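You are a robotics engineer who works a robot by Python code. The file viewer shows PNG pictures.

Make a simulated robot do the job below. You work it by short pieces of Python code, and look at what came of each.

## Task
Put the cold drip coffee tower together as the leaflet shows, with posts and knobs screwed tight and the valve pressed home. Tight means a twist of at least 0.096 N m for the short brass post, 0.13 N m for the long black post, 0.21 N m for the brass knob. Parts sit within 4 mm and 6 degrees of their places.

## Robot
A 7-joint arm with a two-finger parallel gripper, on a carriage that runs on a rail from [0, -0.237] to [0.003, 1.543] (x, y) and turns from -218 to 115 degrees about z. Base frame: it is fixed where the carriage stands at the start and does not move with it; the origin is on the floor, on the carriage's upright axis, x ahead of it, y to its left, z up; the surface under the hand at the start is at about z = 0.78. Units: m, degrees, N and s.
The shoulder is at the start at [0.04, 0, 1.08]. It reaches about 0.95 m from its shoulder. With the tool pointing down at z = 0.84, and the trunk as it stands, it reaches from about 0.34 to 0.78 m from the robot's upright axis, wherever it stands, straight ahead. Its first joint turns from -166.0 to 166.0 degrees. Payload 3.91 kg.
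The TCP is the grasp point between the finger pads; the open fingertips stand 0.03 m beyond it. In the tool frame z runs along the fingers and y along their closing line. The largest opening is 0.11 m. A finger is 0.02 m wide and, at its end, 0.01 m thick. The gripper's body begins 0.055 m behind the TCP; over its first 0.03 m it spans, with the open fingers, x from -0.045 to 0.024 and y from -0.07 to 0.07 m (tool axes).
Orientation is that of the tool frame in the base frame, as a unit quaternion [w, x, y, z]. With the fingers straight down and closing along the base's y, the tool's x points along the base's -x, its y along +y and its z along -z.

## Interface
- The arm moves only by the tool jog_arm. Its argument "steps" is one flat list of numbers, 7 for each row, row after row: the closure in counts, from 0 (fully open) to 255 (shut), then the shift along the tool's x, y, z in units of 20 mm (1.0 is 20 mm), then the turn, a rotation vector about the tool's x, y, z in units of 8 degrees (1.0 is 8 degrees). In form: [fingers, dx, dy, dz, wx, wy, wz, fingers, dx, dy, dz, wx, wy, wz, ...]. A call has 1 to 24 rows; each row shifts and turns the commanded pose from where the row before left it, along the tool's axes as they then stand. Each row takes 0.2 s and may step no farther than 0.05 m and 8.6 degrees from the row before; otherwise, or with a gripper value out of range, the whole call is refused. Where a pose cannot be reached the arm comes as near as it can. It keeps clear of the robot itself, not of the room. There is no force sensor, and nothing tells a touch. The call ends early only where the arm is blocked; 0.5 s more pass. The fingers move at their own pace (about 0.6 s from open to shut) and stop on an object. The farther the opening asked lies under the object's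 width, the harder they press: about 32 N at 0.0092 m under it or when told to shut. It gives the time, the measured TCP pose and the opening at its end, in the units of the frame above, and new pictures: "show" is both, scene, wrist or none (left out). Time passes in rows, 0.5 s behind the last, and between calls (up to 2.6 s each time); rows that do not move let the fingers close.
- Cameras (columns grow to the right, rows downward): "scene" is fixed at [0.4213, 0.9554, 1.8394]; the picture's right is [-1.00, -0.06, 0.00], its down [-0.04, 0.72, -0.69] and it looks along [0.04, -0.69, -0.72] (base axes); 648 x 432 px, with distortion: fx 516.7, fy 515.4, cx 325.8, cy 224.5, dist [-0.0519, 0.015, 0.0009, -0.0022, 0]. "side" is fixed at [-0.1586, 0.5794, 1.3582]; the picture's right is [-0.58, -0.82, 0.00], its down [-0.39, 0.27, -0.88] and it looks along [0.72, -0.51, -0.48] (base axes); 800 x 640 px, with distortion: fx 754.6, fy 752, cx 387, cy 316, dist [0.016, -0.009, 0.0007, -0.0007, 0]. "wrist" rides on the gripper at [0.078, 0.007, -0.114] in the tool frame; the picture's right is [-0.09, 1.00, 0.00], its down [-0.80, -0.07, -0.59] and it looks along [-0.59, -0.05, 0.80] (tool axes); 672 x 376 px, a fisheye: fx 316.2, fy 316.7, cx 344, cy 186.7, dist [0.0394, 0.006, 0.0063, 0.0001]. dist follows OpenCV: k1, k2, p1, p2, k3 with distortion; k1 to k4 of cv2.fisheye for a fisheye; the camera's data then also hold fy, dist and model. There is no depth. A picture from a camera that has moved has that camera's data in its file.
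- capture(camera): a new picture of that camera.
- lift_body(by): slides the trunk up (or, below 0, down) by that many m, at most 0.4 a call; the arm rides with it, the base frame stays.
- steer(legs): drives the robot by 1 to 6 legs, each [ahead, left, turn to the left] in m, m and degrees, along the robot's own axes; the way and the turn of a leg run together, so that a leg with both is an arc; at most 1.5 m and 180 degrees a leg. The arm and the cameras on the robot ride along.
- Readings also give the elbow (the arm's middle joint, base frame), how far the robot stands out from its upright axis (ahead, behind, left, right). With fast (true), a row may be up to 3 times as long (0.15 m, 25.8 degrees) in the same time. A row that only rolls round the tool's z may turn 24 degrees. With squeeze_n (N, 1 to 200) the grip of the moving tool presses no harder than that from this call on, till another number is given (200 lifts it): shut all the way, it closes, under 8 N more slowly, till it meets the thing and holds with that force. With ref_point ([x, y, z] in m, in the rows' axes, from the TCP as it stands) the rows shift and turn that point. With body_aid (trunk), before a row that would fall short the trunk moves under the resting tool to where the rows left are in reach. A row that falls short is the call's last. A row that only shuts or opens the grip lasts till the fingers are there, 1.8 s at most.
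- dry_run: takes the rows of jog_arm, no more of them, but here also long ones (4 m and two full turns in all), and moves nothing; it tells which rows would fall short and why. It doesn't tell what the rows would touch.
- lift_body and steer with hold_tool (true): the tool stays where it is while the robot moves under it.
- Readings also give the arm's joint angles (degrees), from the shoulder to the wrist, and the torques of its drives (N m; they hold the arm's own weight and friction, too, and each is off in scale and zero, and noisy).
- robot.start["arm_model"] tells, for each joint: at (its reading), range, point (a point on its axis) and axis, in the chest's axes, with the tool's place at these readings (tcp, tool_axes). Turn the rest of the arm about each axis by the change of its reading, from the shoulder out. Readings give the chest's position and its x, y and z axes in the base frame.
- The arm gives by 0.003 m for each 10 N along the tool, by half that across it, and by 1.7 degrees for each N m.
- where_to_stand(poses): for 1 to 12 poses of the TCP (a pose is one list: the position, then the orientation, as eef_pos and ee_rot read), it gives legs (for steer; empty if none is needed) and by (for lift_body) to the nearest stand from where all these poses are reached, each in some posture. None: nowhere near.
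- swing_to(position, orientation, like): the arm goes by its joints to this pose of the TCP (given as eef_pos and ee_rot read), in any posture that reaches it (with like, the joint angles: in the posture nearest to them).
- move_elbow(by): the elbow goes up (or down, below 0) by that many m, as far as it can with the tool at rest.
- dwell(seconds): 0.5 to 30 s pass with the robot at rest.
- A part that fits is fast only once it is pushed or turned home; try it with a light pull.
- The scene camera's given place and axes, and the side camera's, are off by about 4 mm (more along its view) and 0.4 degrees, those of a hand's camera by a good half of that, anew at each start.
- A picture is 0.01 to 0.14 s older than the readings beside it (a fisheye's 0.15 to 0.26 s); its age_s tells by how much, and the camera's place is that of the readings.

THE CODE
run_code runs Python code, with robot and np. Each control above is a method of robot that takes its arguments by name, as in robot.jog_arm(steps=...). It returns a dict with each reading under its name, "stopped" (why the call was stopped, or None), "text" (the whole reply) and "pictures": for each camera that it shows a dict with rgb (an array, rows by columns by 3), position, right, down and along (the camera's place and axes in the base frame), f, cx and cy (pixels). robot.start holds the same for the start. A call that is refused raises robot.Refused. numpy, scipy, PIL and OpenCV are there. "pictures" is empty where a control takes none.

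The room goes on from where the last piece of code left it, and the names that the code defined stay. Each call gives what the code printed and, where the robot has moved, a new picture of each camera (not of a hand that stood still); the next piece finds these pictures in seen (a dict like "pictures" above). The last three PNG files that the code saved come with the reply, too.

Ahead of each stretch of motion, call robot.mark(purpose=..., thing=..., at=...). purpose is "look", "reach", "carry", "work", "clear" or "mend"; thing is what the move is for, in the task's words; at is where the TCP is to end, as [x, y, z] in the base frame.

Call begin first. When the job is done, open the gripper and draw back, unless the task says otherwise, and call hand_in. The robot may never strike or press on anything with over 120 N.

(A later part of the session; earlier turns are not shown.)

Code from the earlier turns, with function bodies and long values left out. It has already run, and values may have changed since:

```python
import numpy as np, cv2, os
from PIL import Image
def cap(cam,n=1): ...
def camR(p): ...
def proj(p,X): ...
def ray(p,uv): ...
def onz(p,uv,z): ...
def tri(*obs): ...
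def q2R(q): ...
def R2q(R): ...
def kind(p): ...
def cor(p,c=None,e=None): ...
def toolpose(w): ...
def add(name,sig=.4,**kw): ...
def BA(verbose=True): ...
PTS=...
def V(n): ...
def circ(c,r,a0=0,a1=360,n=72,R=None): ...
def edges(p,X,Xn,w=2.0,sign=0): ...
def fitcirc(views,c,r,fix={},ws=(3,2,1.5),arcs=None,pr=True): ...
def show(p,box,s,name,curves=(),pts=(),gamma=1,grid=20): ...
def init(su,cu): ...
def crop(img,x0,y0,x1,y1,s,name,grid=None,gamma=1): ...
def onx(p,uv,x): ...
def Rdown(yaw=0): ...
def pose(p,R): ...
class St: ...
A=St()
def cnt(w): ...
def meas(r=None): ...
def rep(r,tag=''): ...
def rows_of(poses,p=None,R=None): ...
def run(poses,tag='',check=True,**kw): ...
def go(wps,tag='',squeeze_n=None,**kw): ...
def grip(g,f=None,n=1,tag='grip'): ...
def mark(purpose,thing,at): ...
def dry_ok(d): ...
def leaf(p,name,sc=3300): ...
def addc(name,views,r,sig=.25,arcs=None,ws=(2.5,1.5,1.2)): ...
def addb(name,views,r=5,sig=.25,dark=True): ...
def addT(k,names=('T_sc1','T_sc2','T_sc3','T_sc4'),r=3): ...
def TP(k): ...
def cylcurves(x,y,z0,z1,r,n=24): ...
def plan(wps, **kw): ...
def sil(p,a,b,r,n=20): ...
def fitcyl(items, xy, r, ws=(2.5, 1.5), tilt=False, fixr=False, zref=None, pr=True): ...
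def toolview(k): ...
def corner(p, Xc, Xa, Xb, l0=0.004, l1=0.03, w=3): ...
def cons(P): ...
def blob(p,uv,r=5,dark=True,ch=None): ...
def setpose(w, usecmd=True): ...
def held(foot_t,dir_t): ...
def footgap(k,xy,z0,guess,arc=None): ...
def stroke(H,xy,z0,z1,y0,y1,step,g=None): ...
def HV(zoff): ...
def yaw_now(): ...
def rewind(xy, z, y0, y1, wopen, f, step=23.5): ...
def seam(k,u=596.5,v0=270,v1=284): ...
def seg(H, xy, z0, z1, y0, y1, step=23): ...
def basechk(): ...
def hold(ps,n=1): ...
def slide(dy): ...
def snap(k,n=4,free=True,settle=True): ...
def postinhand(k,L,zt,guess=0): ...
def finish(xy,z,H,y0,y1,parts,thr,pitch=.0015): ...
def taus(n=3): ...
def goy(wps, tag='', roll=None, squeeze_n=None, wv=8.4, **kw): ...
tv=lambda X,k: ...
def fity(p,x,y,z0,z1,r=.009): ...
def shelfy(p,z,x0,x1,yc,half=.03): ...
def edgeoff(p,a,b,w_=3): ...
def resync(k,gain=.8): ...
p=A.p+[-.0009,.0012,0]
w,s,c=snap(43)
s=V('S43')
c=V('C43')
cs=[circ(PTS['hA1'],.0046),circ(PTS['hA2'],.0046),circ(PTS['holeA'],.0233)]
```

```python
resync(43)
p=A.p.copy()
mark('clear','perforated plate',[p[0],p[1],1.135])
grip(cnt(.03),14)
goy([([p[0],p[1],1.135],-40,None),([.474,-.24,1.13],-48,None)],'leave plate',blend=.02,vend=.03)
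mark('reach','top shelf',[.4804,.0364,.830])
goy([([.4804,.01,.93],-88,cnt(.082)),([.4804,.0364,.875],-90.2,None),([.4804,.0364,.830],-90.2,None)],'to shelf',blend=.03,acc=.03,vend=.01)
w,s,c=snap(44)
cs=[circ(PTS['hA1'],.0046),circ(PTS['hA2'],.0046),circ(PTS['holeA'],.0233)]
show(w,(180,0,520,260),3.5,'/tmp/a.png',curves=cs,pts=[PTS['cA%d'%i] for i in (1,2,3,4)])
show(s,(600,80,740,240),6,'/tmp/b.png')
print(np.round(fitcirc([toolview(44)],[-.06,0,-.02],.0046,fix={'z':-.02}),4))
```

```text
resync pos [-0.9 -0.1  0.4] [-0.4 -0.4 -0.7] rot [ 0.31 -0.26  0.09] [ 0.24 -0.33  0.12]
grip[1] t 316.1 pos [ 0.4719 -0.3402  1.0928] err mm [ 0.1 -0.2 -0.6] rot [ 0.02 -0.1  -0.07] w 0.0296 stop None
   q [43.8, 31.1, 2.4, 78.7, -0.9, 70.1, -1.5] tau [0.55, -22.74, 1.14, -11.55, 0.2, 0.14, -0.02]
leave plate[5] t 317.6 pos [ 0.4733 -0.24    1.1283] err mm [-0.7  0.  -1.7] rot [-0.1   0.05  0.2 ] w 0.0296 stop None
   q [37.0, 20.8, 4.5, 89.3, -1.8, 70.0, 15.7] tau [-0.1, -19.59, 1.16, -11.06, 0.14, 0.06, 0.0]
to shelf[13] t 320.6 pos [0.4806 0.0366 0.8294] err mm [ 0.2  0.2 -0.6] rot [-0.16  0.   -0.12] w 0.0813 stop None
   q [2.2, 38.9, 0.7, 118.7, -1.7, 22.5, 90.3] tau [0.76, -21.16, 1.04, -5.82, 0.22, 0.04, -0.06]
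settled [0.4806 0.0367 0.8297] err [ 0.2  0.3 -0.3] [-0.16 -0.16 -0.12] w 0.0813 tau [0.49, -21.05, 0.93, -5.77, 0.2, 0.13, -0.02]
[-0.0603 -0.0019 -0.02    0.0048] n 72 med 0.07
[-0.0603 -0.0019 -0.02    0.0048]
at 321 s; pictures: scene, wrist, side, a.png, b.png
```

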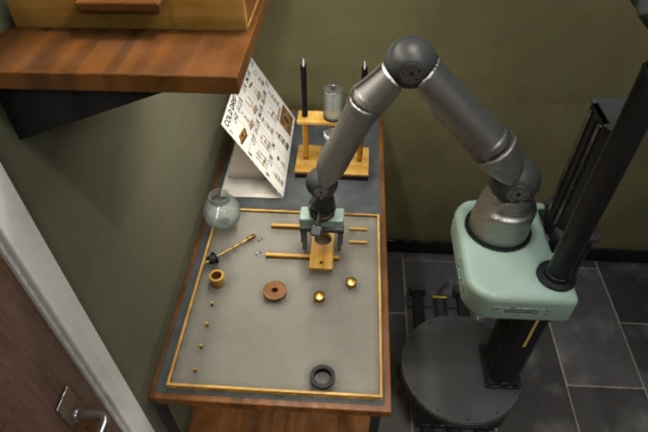

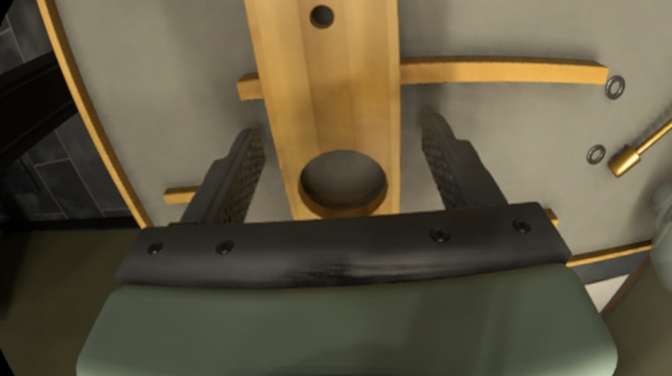

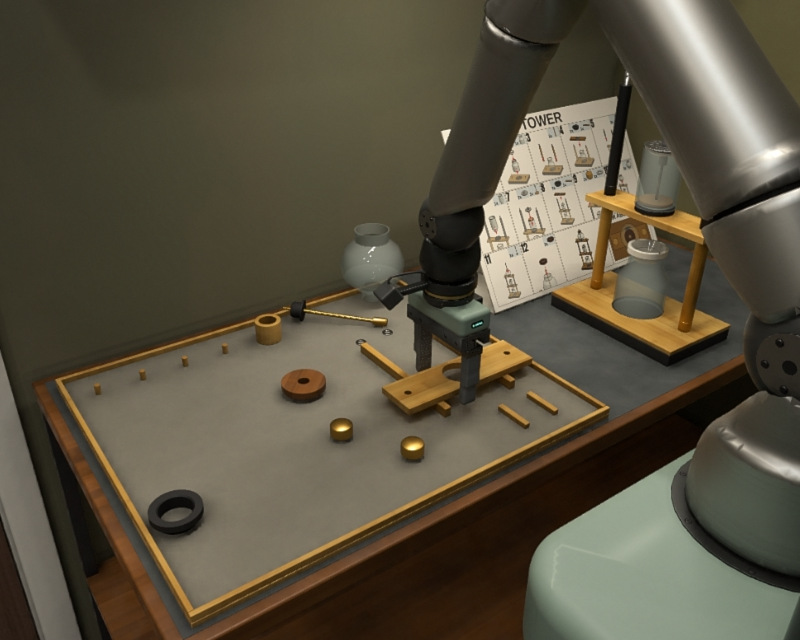

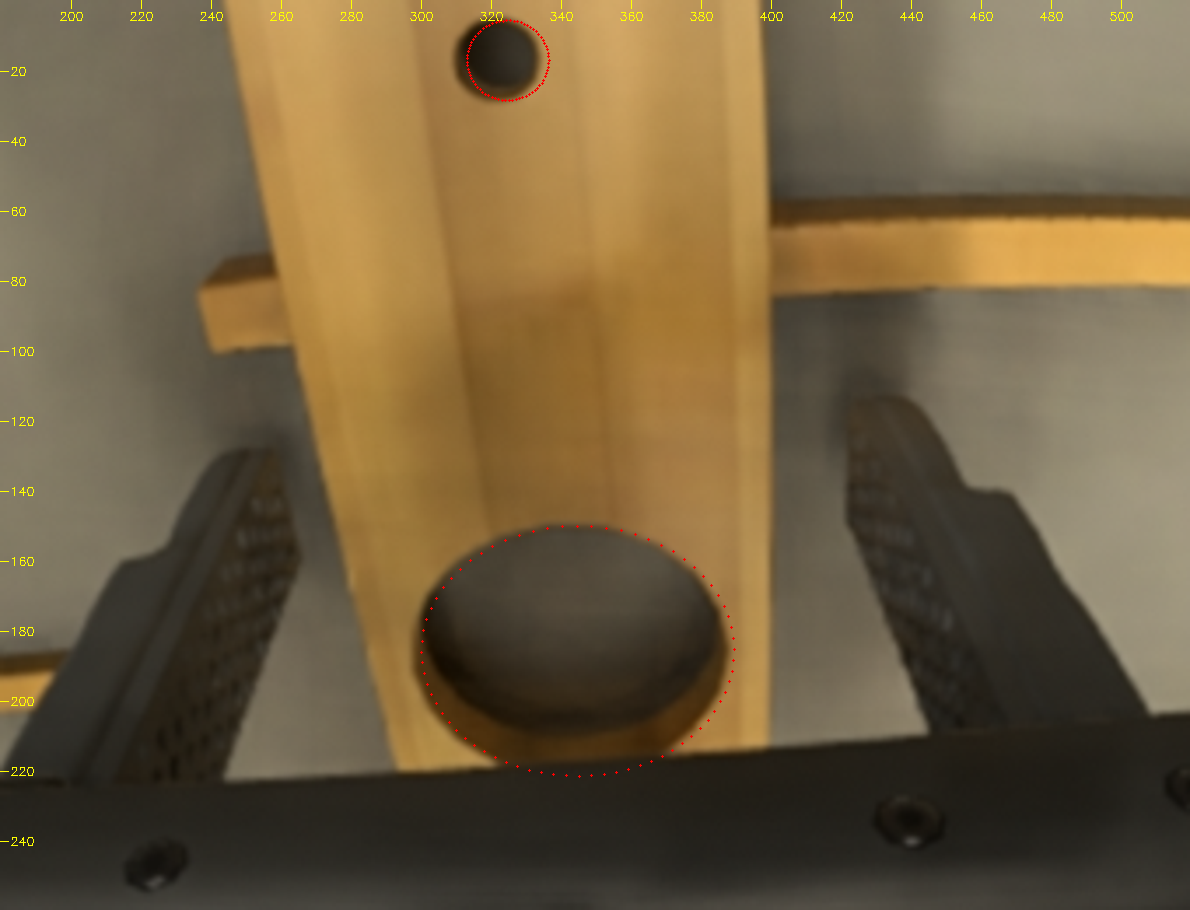

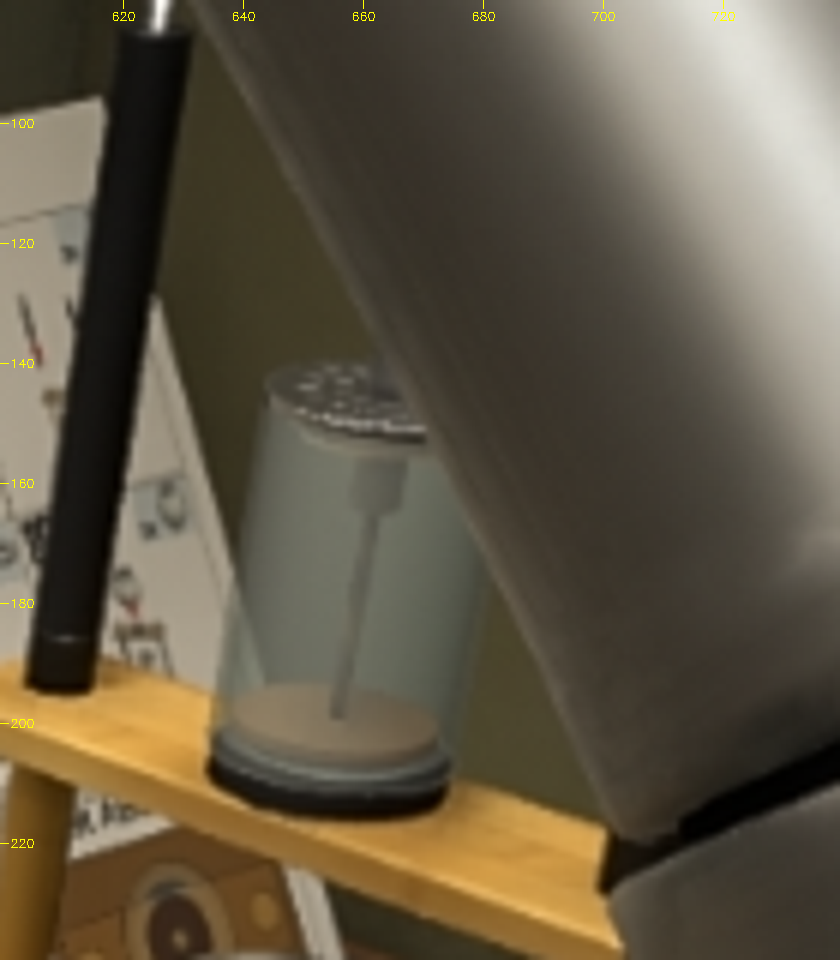

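```python
grip(255,25)
w,s,c=snap(45)
t=toolview(45)
h1=fitcirc([t],[-.06,0,-.02],.0046,fix={'r':.00465})
h0=fitcirc([t],[.025,0,-.02],.0233,fix={'r':.0233},arcs=[(60,300)])
h1=fitcirc([t],[-.06,0,-.02],.0046,fix={'z':-.02})
h0=fitcirc([t],[.025,0,-.02],.0233,fix={'z':-.02},arcs=[(60,300)])
print('near post')
n1=fitcyl([(V('S43'),1.09,1.124),(V('C43'),1.09,1.124),(V('W42'),1.09,1.124),(V('W43'),1.09,1.124)],(.3857,-.3393),.009)
n2=fitcyl([(V('S43'),1.09,1.124),(V('C43'),1.09,1.124)],(.3857,-.3393),.009)
print('far post')
f1=fitcyl([(V('S43'),1.09,1.124),(V('C43'),1.09,1.124)],(.5557,-.342),.009)
show(V('S43'),(600,50,760,130),7,'/tmp/a.png',curves=[circ([*n2[:2],1.129],.009),circ([*f1[:2],1.129],.009),circ([*n2[:2],1.15],.004),circ([*f1[:2],1.15],.004)])
show(V('W43'),(30,10,190,130),6,'/tmp/b.png',curves=[circ([*n1[:2],1.129],.009),circ([*n1[:2],1.15],.004)])
```

```text
grip[1] t 322.3 pos [0.4807 0.0367 0.8297] err mm [ 0.3  0.3 -0.3] rot [-0.16 -0.16 -0.12] w 0.0594 stop None
   q [2.2, 38.8, 0.7, 118.7, -1.7, 22.5, 90.3] tau [1.02, -20.45, 1.28, -5.98, 0.23, 0.17, -0.08]
settled [0.4807 0.0367 0.8297] err [ 0.3  0.3 -0.3] [-0.16 -0.16 -0.12] w 0.0594 tau [0.91, -20.66, 1.27, -5.69, 0.29, 0.09, -0.07]
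[-0.0607  0.0003 -0.015   0.0046] n 72 med 0.08
[ 0.0241 -0.0001 -0.0182  0.0233] n 72 med 0.14
[-0.0602 -0.0001 -0.02    0.0048] n 72 med 0.08
[ 0.0254 -0.0002 -0.02    0.0236] n 72 med 0.14
near post
cyl [ 0.3857 -0.3392  0.0086] [0. 0.] n 115 med 0.11
cyl [ 0.385  -0.3379  0.0085] [0. 0.] n 80 med 0.12
far post
cyl [ 0.5547 -0.3401  0.0084] [0. 0.] n 80 med 0.15
at 323 s; pictures: scene, wrist, side, a.png, b.png
```

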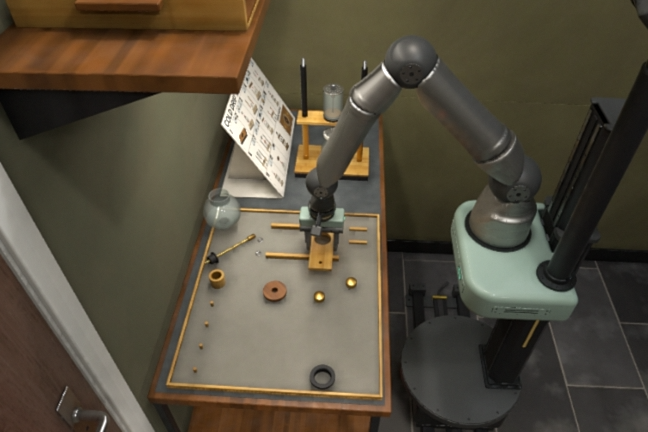

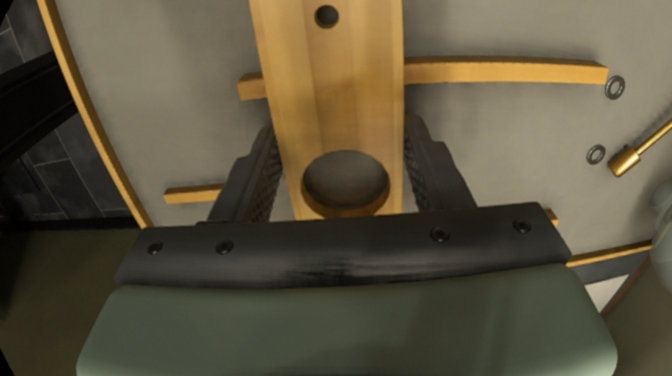

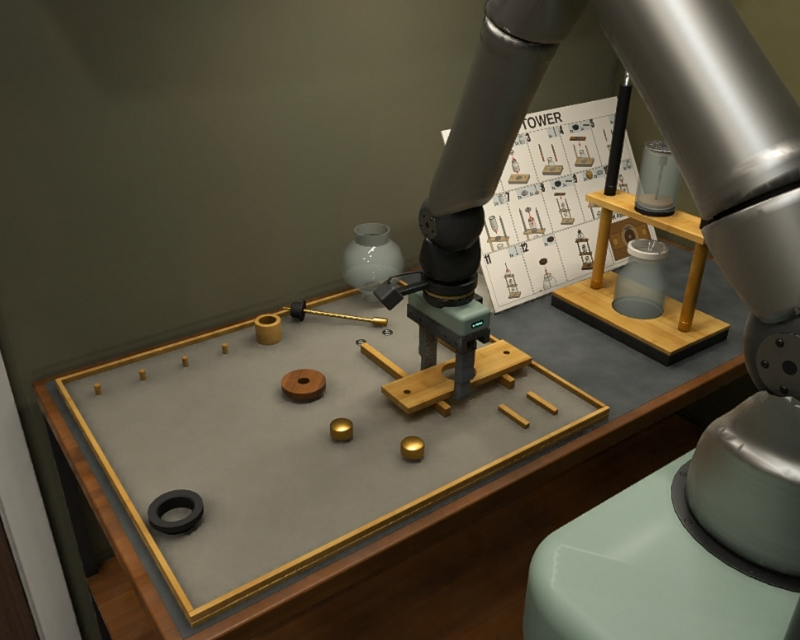

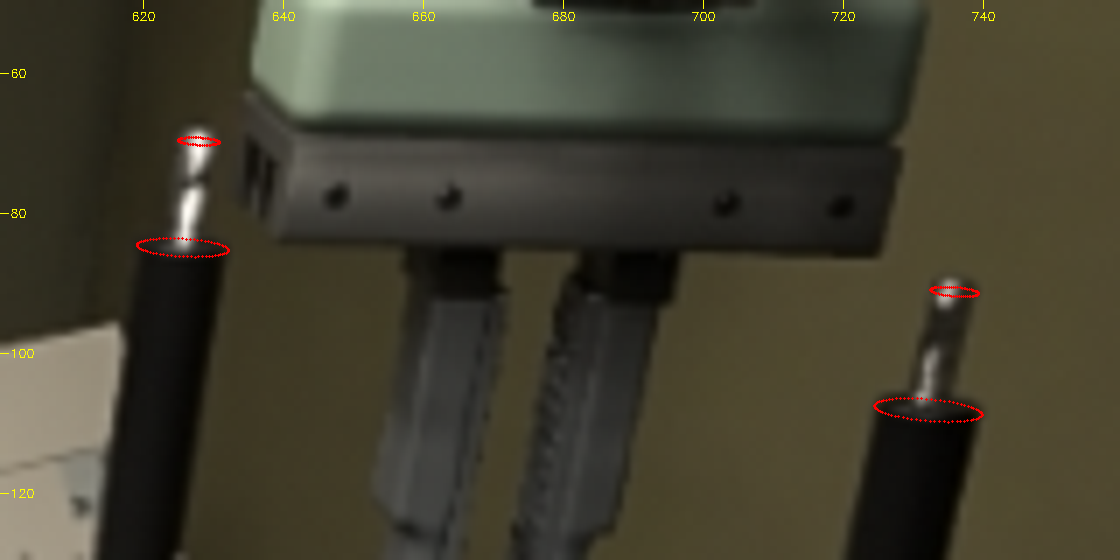

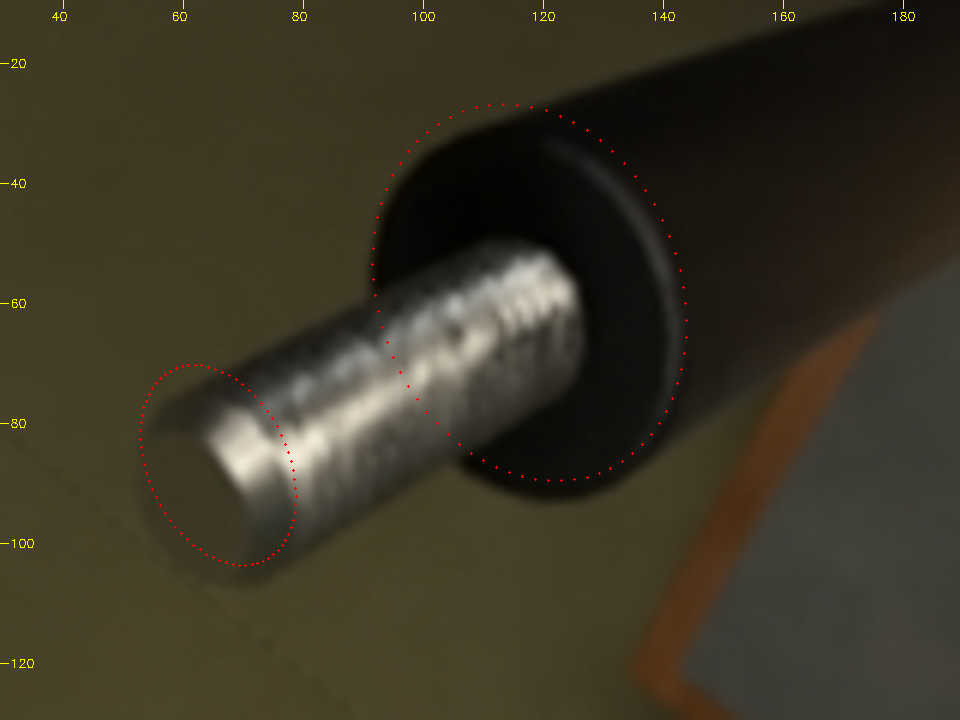

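```python
mark('carry','top shelf',[.4459,-.3399,1.157])
goy([([.4804,.0364,.885],-90.2,None),([.468,-.10,1.17],-42,None),([.447,-.26,1.205],-6,None),([.4459,-.3399,1.205],-.9,None),([.4459,-.3399,1.187],-.9,None)],'carry shelf2',blend=.04,vend=.01)
w,s,c=snap(46)
t=toolview(46)
h1=fitcirc([t],[-.06,0,-.02],.0046,fix={'z':-.019})
h0=fitcirc([t],[.025,0,-.02],.0233,fix={'z':-.019},arcs=[(60,300)])
H1=tv(h1[:3],46); H0=tv(h0[:3],46); H2=2*H0-H1; print(H1,H0,H2)
show(s,(590,20,780,130),6,'/tmp/a.png',curves=[circ(H1,.0046),circ(H2,.0046),circ(H0,.0233)],gamma=.7)
show(w,(240,0,440,130),6,'/tmp/b.png',curves=[circ(H1,.0046),circ([*n1[:2],1.152],.003)],gamma=.7)
show(c,(285,30,385,90),10,'/tmp/c.png',curves=[circ(H1,.0046),circ(H2,.0046),circ(H0,.0233)],gamma=.7)
```

```text
carry shelf2[18] t 326.9 pos [ 0.4451 -0.339   1.1874] err mm [-0.8  0.9  0.4] rot [-0.11  0.   -0.36] w 0.0594 stop None
   q [45.8, 25.9, 3.1, 72.1, -1.6, 82.1, -41.6] tau [0.64, -21.39, 0.98, -11.92, 0.21, 0.02, -0.02]
settled [ 0.4451 -0.3392  1.187 ] err [-0.8  0.7  0. ] [-0.11  0.   -0.36] w 0.0594 tau [0.48, -21.73, 1.05, -12.21, 0.18, 0.11, -0.03]
[-0.0602  0.0002 -0.019   0.0046] n 72 med 0.12
[ 0.0247 -0.0001 -0.019   0.0234] n 67 med 0.19
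[ 0.3855 -0.3381  1.1683] [ 0.4703 -0.34    1.1682] [ 0.5551 -0.342   1.1681]
at 327 s; pictures: scene, wrist, side, a.png, b.png, c.png
```

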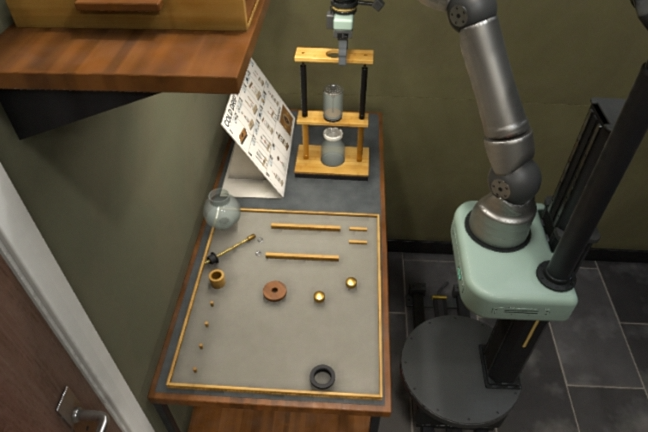

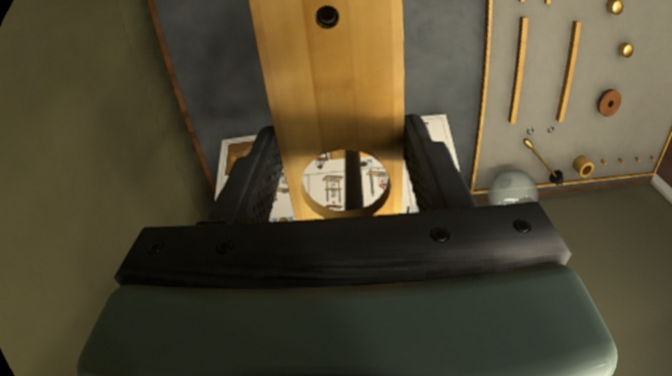

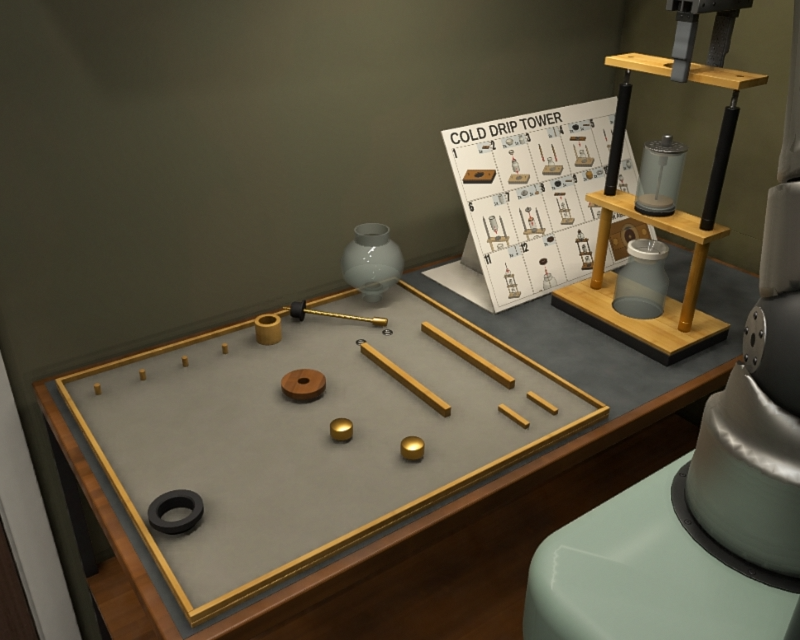

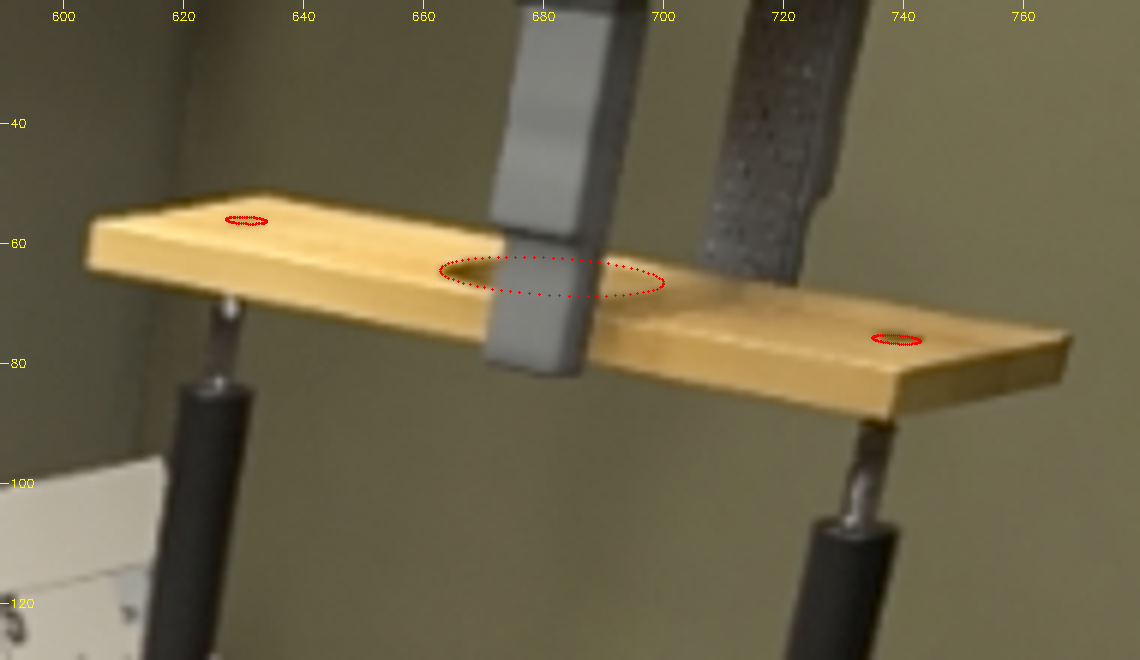

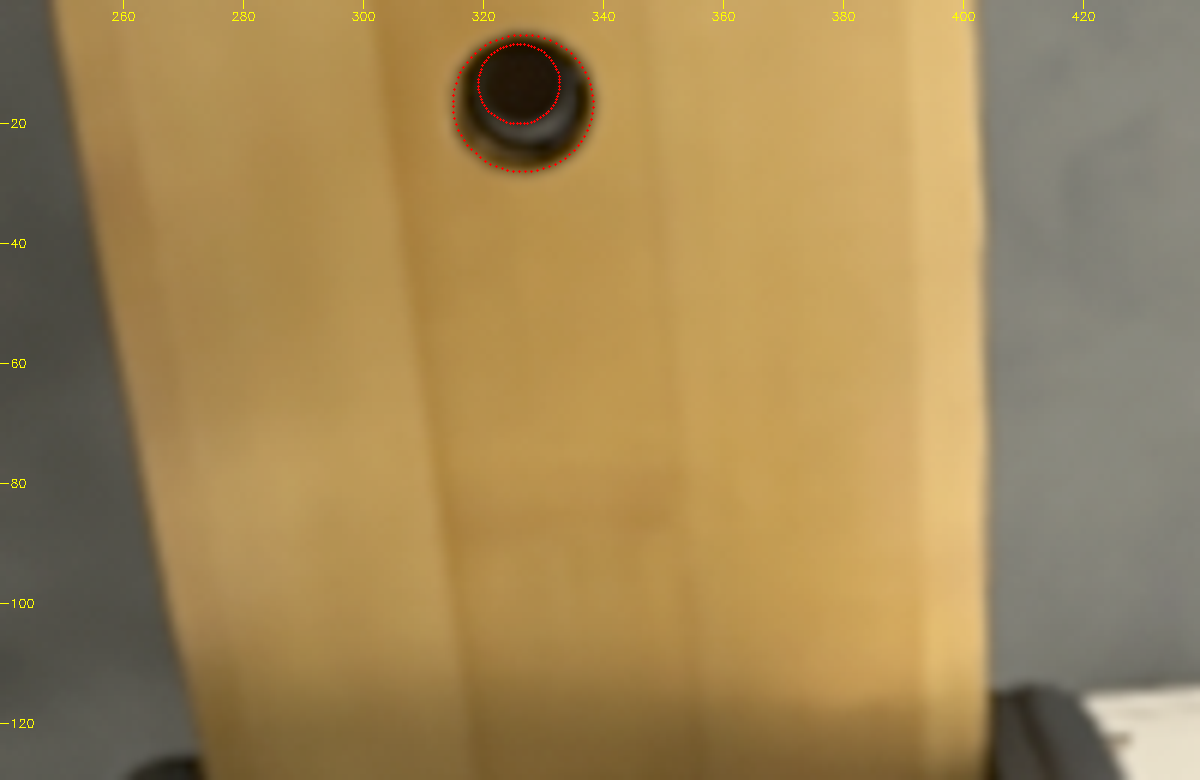

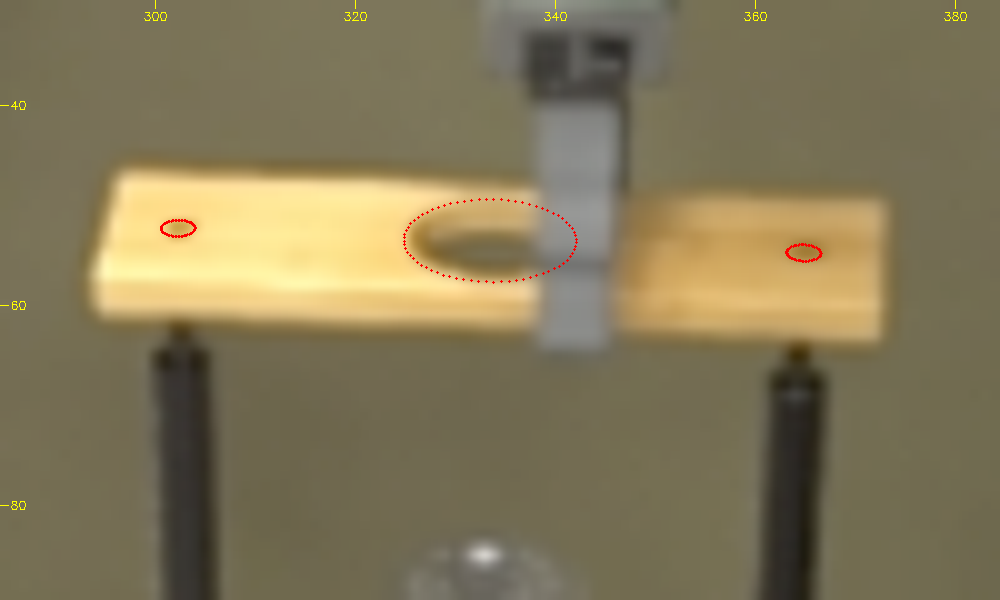

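```python
w=V('W46')
st=fitcirc([w],[.3857,-.3392,1.152],.003,fix={'z':1.152},arcs=[(-110,60)],ws=(2,1.5))
for z in (.98,1.0,1.02,1.04,1.06): print(z,proj(w,[.555,-.3415,z]))
fp=fitcyl([(w,1.0,1.04)],(.555,-.3415),.0086,fixr=False)
print(fity(w,.555,-.3415,.99,1.045,.0086))
show(w,(290,130,410,230),8,'/tmp/a.png',curves=[sil(w,[.555,-.3415,.99],[.555,-.3415,1.045],.0086)[0]],gamma=.7)
show(w,(305,0,350,35),20,'/tmp/b.png',curves=[circ(st[:3],st[3]),circ(H1,.0046),circ(H1-[0,0,.009],.0046)],gamma=.5)
s=V('S46')
for nm,P in (('near',(.3857,-.3392)),('far',(.555,-.3415))): print(nm,fity(s,*P,1.09,1.124,.0086))
print(fitcirc([s],H1,.0046,fix={'z':H1[2],'r':.0046},ws=(1.5,1)))
```

```text
[ 0.386  -0.3389  1.152   0.0028] n 72 med 0.04
0.98 [[351.1968 148.024 ]]
1.0 [[351.5346 157.0475]]
1.02 [[351.9018 166.9841]]
1.04 [[352.3015 177.9596]]
1.06 [[352.7373 190.1187]]
cyl [ 0.4651 -0.3357  0.0051] [0. 0.] n 12 med 0.09
(array([ 0.16, -0.01]), array([0.86, 0.  ]))
near (array([0.06, 0.01]), array([-0.08, -0.02]))
far (array([-0.34, -0.05]), array([-0.51, -0.08]))
[ 0.3856 -0.3388  1.1683  0.0046] n 48 med 0.12
[ 0.3856 -0.3388  1.1683  0.0046]
at 327 s; pictures: a.png, b.png
```

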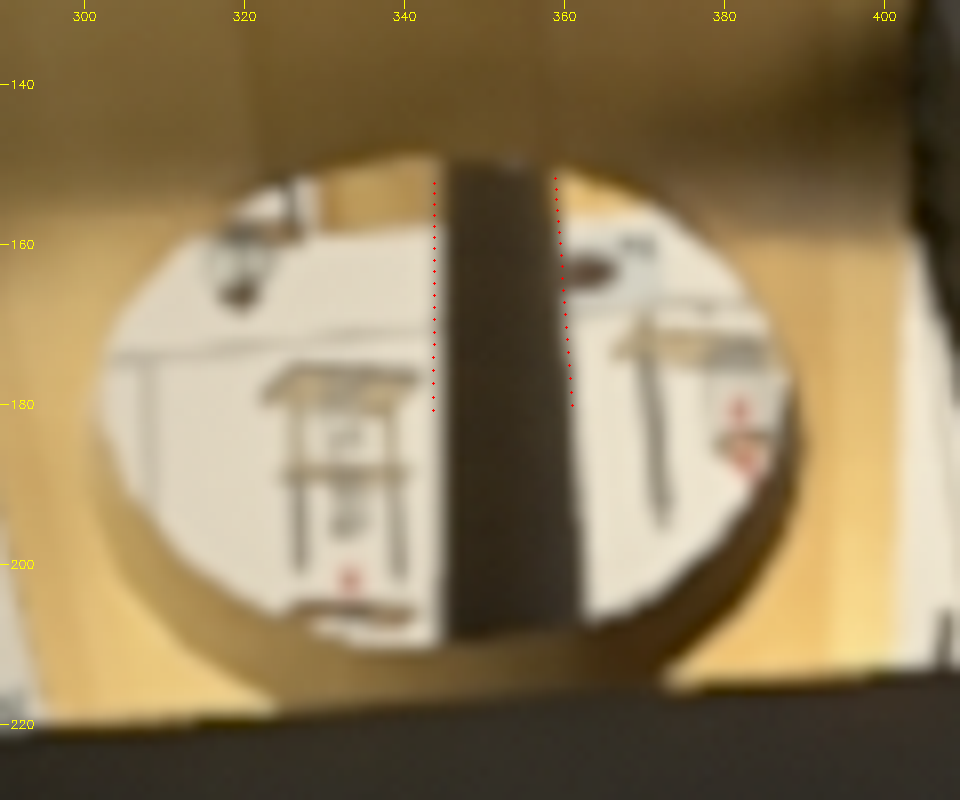

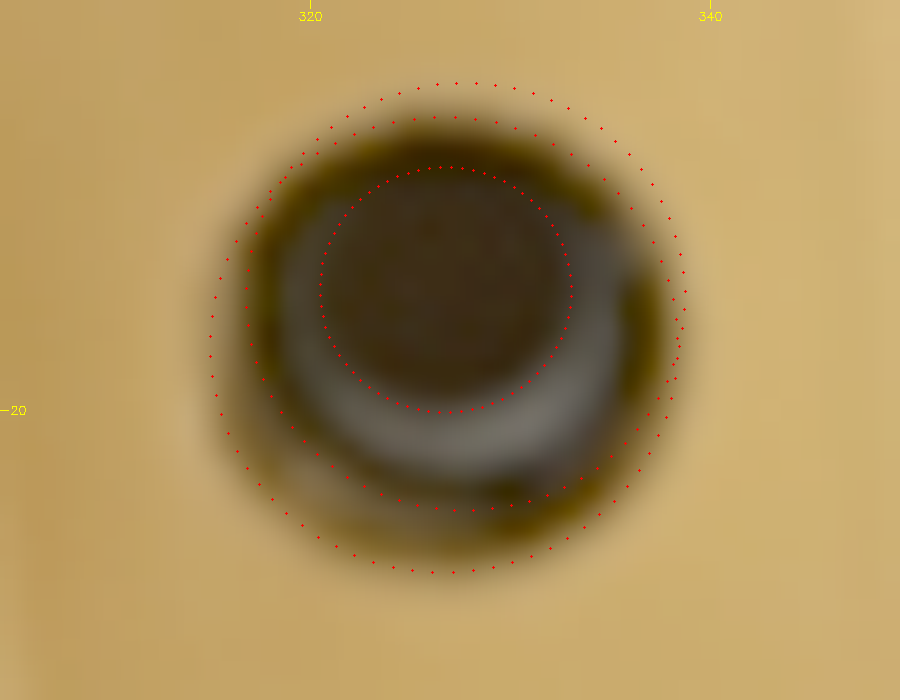

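```python
p=A.p+[.0004,-.0002,0]
goy([([p[0],p[1],1.1815],-.3,None),([p[0],p[1],1.157],-.3,None)],'seat shelf2',v=.007,acc=.004,vend=.003,blend=.001)
w,s,c=snap(47)
t=toolview(47)
h1=fitcirc([t],[-.06,0,-.02],.0046,fix={'z':-.019})
h0=fitcirc([t],[.025,0,-.02],.0233,fix={'z':-.019},arcs=[(60,300)])
H1=tv(h1[:3],47); H0=tv(h0[:3],47); H2=2*H0-H1; print(H1,H0,H2)
show(s,(590,20,780,130),6,'/tmp/a.png',curves=[circ(H1,.0046),circ(H2,.0046),circ(H0,.0233)],gamma=.7)
```

```text
seat shelf2[7] t 329.0 pos [ 0.4453 -0.3403  1.1582] err mm [-1.  -0.2  1.2] rot [-0.11  0.   -0.39] w 0.0594 stop None
   q [45.9, 26.2, 3.1, 76.2, -1.5, 77.5, -42.0] tau [0.43, -19.2, 1.07, -10.76, 0.25, -0.02, -0.04]
settled [ 0.4453 -0.3403  1.1582] err [-1.  -0.2  1.2] [ 0.    0.   -0.39] w 0.0594 tau [0.45, -19.59, 1.19, -10.51, 0.17, 0.08, -0.02]
[-0.0599 -0.     -0.019   0.005 ] n 66 med 0.23
[ 0.0247 -0.0001 -0.019   0.0234] n 68 med 0.22
[ 0.3857 -0.3393  1.1385] [ 0.4703 -0.3402  1.1385] [ 0.5549 -0.3411  1.1384]
at 330 s; pictures: scene, wrist, side, a.png
```

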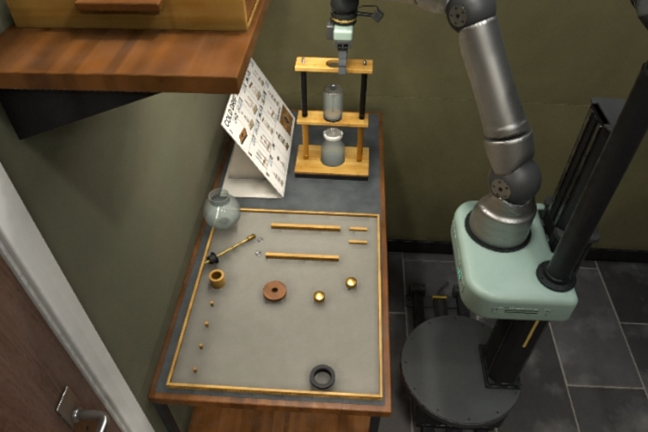

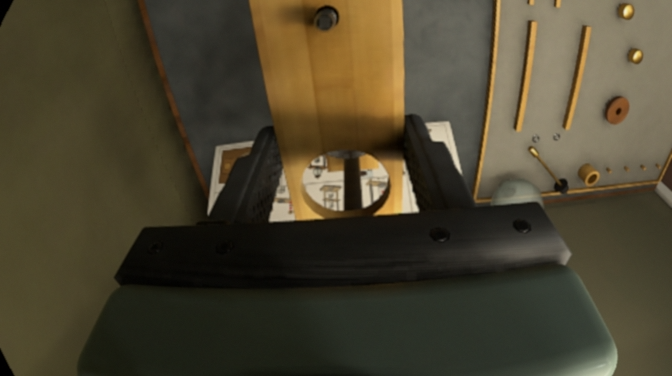

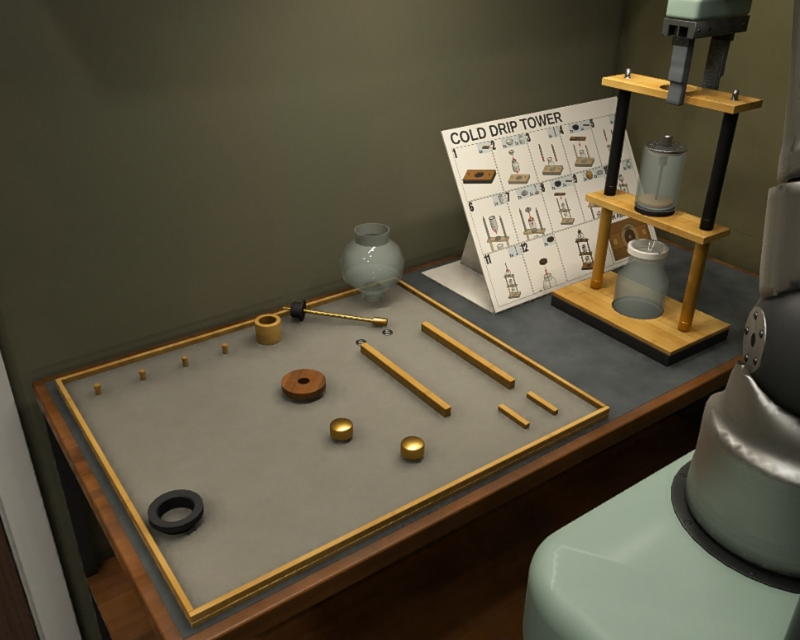

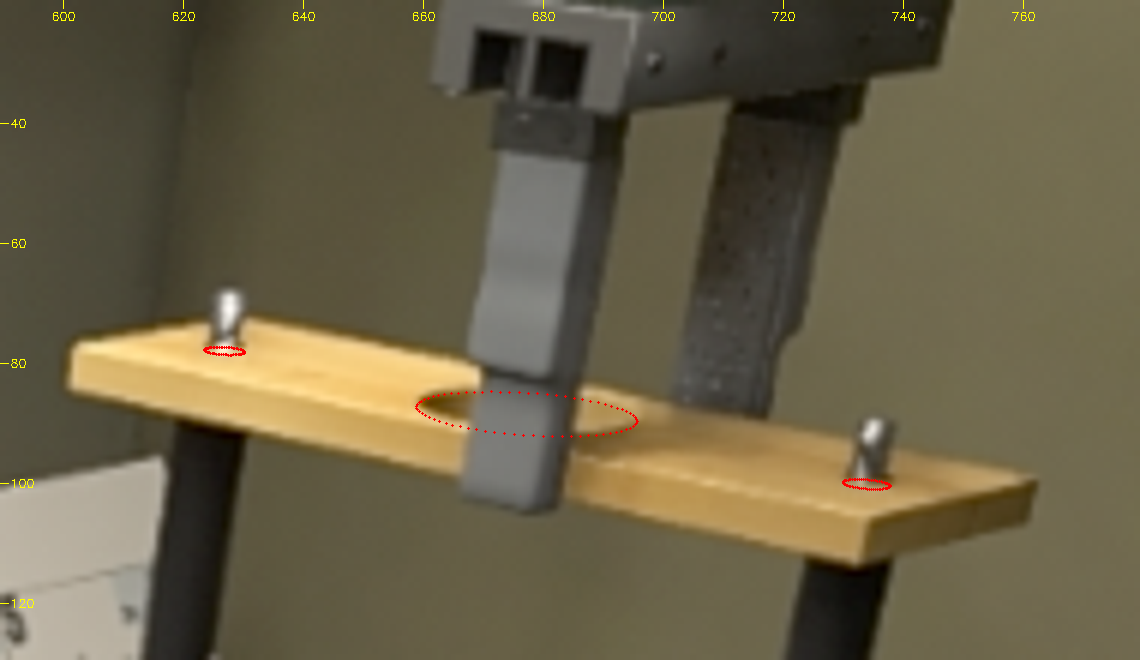

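```python
SH2=H0.copy(); print(fitcirc([V('S47'),V('C47')],[.4572,.414,.8037],.028,fix={'z':.8037},arcs=[(-60,130),(160,380)]))
resync(47)
p=A.p.copy()
mark('clear','top shelf',[p[0],p[1],1.195])
grip(cnt(.078),25)
goy([([p[0],p[1],1.195],-.3,None),([.45,-.26,1.19],5,None)],'leave shelf2',blend=.02,vend=.03)
mark('reach','rubber ring',[.4572,.414,.8272])
goy([([.4572,.39,.92],72,None),([.4572,.414,.875],75,None),([.4572,.414,.8272],75,None)],'to ring2',blend=.03,acc=.03,vend=.01)
w,s,c=snap(48)
t=toolview(48)
rg=fitcirc([t],[0,0,-.0235],.028,fix={'z':-.0235},arcs=[(-80,80)])
rg2=fitcirc([t],[0,0,-.0235],.0195,fix={'z':-.0235})
show(t,(220,40,460,230),5,'/tmp/a.png',curves=[circ(rg[:3],rg[3]),circ(rg2[:3],rg2[3])],gamma=.7)
for l in A.log:
    if 'ring' in l[0].lower(): print(l[0],np.round(l[1],4),l[3]['eef_pos'],l[3]['width'],l[3]['joint torques'])
```

```text
[0.4572 0.414  0.8037 0.0279] n 143 med 0.09
[0.4572 0.414  0.8037 0.0279]
resync pos [-1.   1.   0.3] [-1.  -0.2  1.2] rot [-0.11  0.09 -0.39] [ 0.    0.   -0.39]
grip[1] t 330.1 pos [ 0.445  -0.3409  1.1562] err mm [-0.5 -1.1 -1.4] rot [ 0.04 -0.04  0.38] w 0.0778 stop None
   q [46.0, 26.2, 3.2, 76.3, -1.5, 77.4, -42.5] tau [0.33, -21.43, 1.1, -11.78, 0.13, 0.13, -0.04]
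leave shelf2[5] t 331.6 pos [ 0.4501 -0.2601  1.1891] err mm [ 0.1 -0.1 -0.9] rot [-0.34 -0.13  0.27] w 0.0778 stop None
   q [41.1, 17.8, 5.4, 83.8, -1.9, 78.2, -40.8] tau [0.98, -17.8, 1.16, -11.14, 0.27, 0.02, -0.05]
to ring2[21] t 336.4 pos [0.4559 0.4142 0.8247] err mm [-1.3  0.2 -2.5] rot [-0.18 -0.14  0.21] w 0.0778 stop None
   q [-24.1, 51.9, 24.2, 95.2, -30.9, 39.7, -10.9] tau [0.88, -25.32, 3.9, -7.22, 0.19, 0.09, -0.05]
settled [0.4558 0.4142 0.8249] err [-1.4  0.2 -2.3] [-0.18 -0.14  0.3 ] w 0.0778 tau [0.5, -24.98, 3.72, -7.66, 0.2, 0.14, -0.02]
[ 0.0031 -0.0003 -0.0235  0.0284] n 65 med 0.16
[ 0.0019  0.0005 -0.0235  0.019 ] n 56 med 0.26
to ring[20] [0.3979 0.3052 0.8272] [0.3959, 0.3058, 0.8269] 0.0775 [0.22, -20.61, 1.84, -5.78, 0.14, 0.04, 0.01]
carry ring[20] [ 0.4711 -0.3407  1.03  ] [0.4712, -0.3395, 1.0289] 0.0534 [0.53, -23.41, 1.31, -10.84, 0.17, 0.04, 0.0]
seat ring[6] [ 0.4709 -0.3405  0.9942] [0.4709, -0.3399, 0.9959] 0.0534 [0.22, -19.76, 1.0, -7.47, 0.08, -0.1, 0.02]
press ring[2] [ 0.4709 -0.3405  0.9912] [0.471, -0.3399, 0.9959] 0.0534 [0.23, -15.85, 0.87, -5.08, 0.09, -0.29, 0.0]
to ring2[21] [0.4572 0.414  0.8272] [0.4559, 0.4142, 0.8247] 0.0778 [0.88, -25.32, 3.9, -7.22, 0.19, 0.09, -0.05]
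at 337 s; pictures: scene, wrist, side, a.png
```

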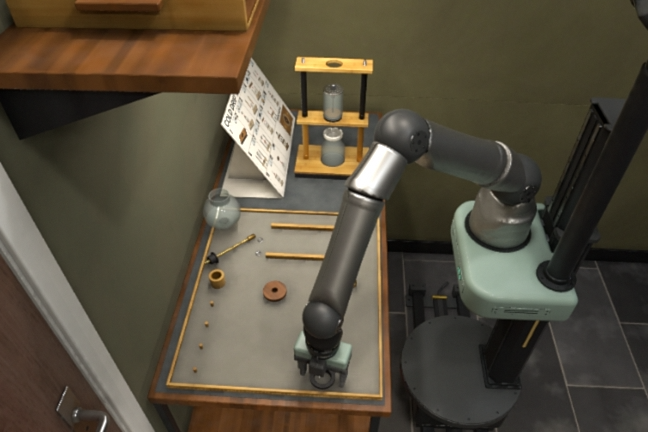

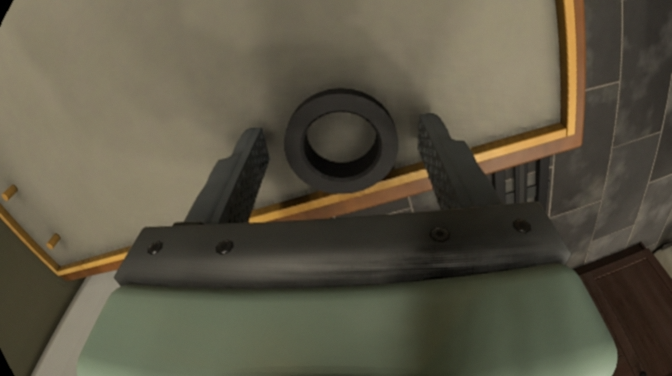

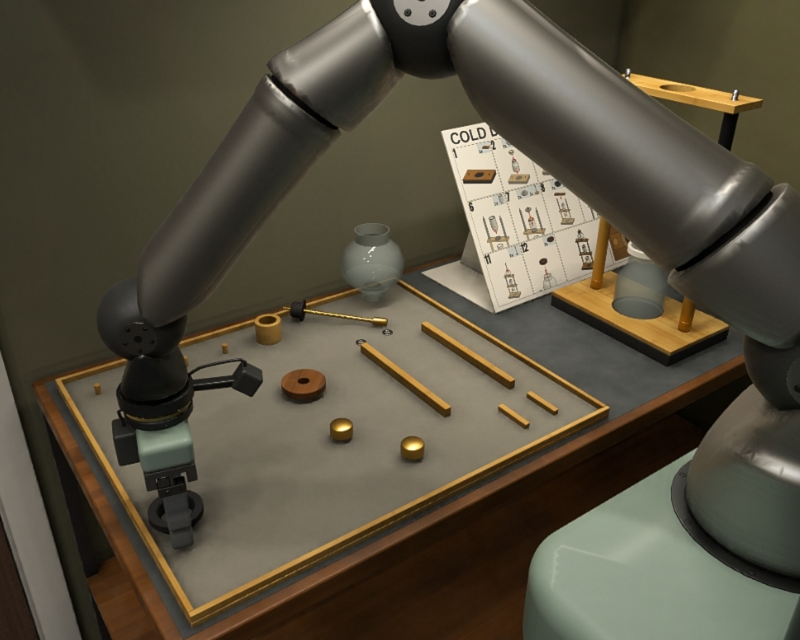

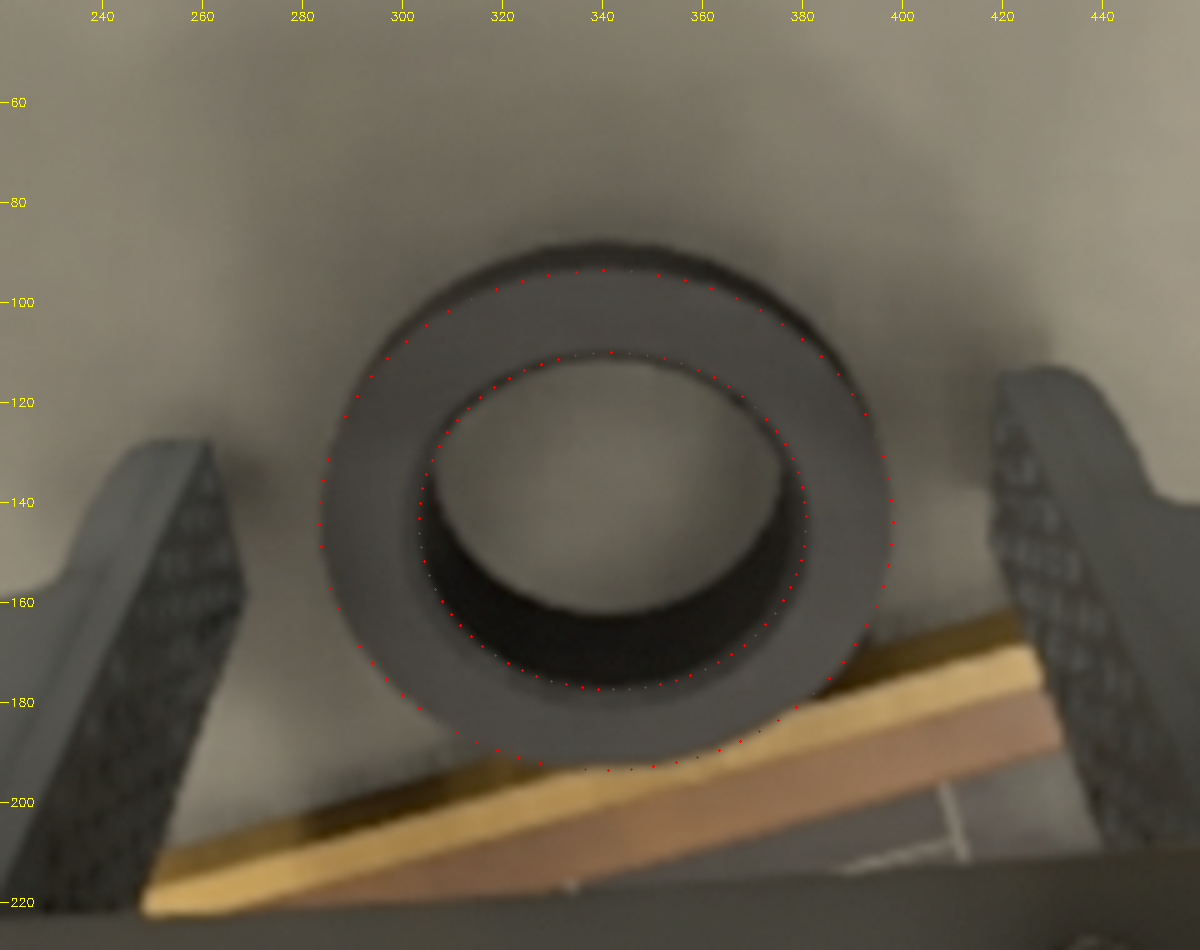

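```python
rg=fitcirc([t],[0.002,0,-.0215],.0279,fix={'r':.0279})
d=Rdown(75)@np.array([-rg[0],rg[1],0])
p=A.p+d+[0,0,.0024]
run([(p,A.R,A.g),(p,A.R,255)],'grip ring2',squeeze_n=25)
mark('carry','rubber ring',[SH2[0],SH2[1],1.171])
goy([([p[0],p[1],.88],75,None),([.465,-.2,1.2],10,None),([SH2[0],SH2[1],1.215],0,None),([SH2[0],SH2[1],1.19],0,None)],'carry ring2',blend=.04,vend=.01)
w,s,c=snap(49)
t=toolview(49)
rg=fitcirc([t],[0,0,-.0235],.0279,fix={'r':.0279},arcs=[(110,250)])
rg=fitcirc([t],[0,0,-.0235],.0279,fix={'z':-.0235},arcs=[(110,250)])
RG=tv(rg[:3],49); print(RG)
show(w,(220,0,460,230),5,'/tmp/a.png',curves=[circ(RG,rg[3]),circ([SH2[0],SH2[1],1.139],.0233),circ([.3857,-.3392,1.152],.003)],gamma=.7)
show(s,(590,20,780,130),6,'/tmp/b.png',curves=[circ(RG,rg[3]),circ([SH2[0],SH2[1],1.139],.0233)],gamma=.7)
```

```text
[ 0.0015 -0.0001 -0.021   0.0279] n 63 med 0.12
grip ring2[2] t 337.9 pos [0.4546 0.4149 0.8279] err mm [-3.1 -0.6 -1.7] rot [-0.18 -0.14  0.3 ] w 0.0538 stop None
   q [-24.2, 51.7, 24.4, 95.1, -30.8, 40.2, -10.9] tau [0.73, -25.25, 3.78, -7.43, 0.19, 0.11, -0.07]
carry ring2[24] t 343.2 pos [ 0.4725 -0.3404  1.1886] err mm [ 2.2 -0.2 -1.4] rot [-0.23  0.23  0.34] w 0.0538 stop None
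   q [45.3, 29.3, 5.5, 66.6, -3.1, 84.2, -40.3] tau [0.76, -22.07, 1.22, -12.29, 0.2, 0.11, -0.06]
settled [ 0.4725 -0.3404  1.1886] err [ 2.2 -0.2 -1.4] [-0.23  0.23  0.34] w 0.0538 tau [0.51, -22.46, 1.3, -11.79, 0.18, 0.14, -0.02]
[-0.0003  0.0001 -0.0226  0.0279] n 64 med 0.2
[ 0.0002  0.     -0.0235  0.0281] n 64 med 0.2
[ 0.4711 -0.3404  1.1654]
at 344 s; pictures: scene, wrist, side, a.png, b.png
```

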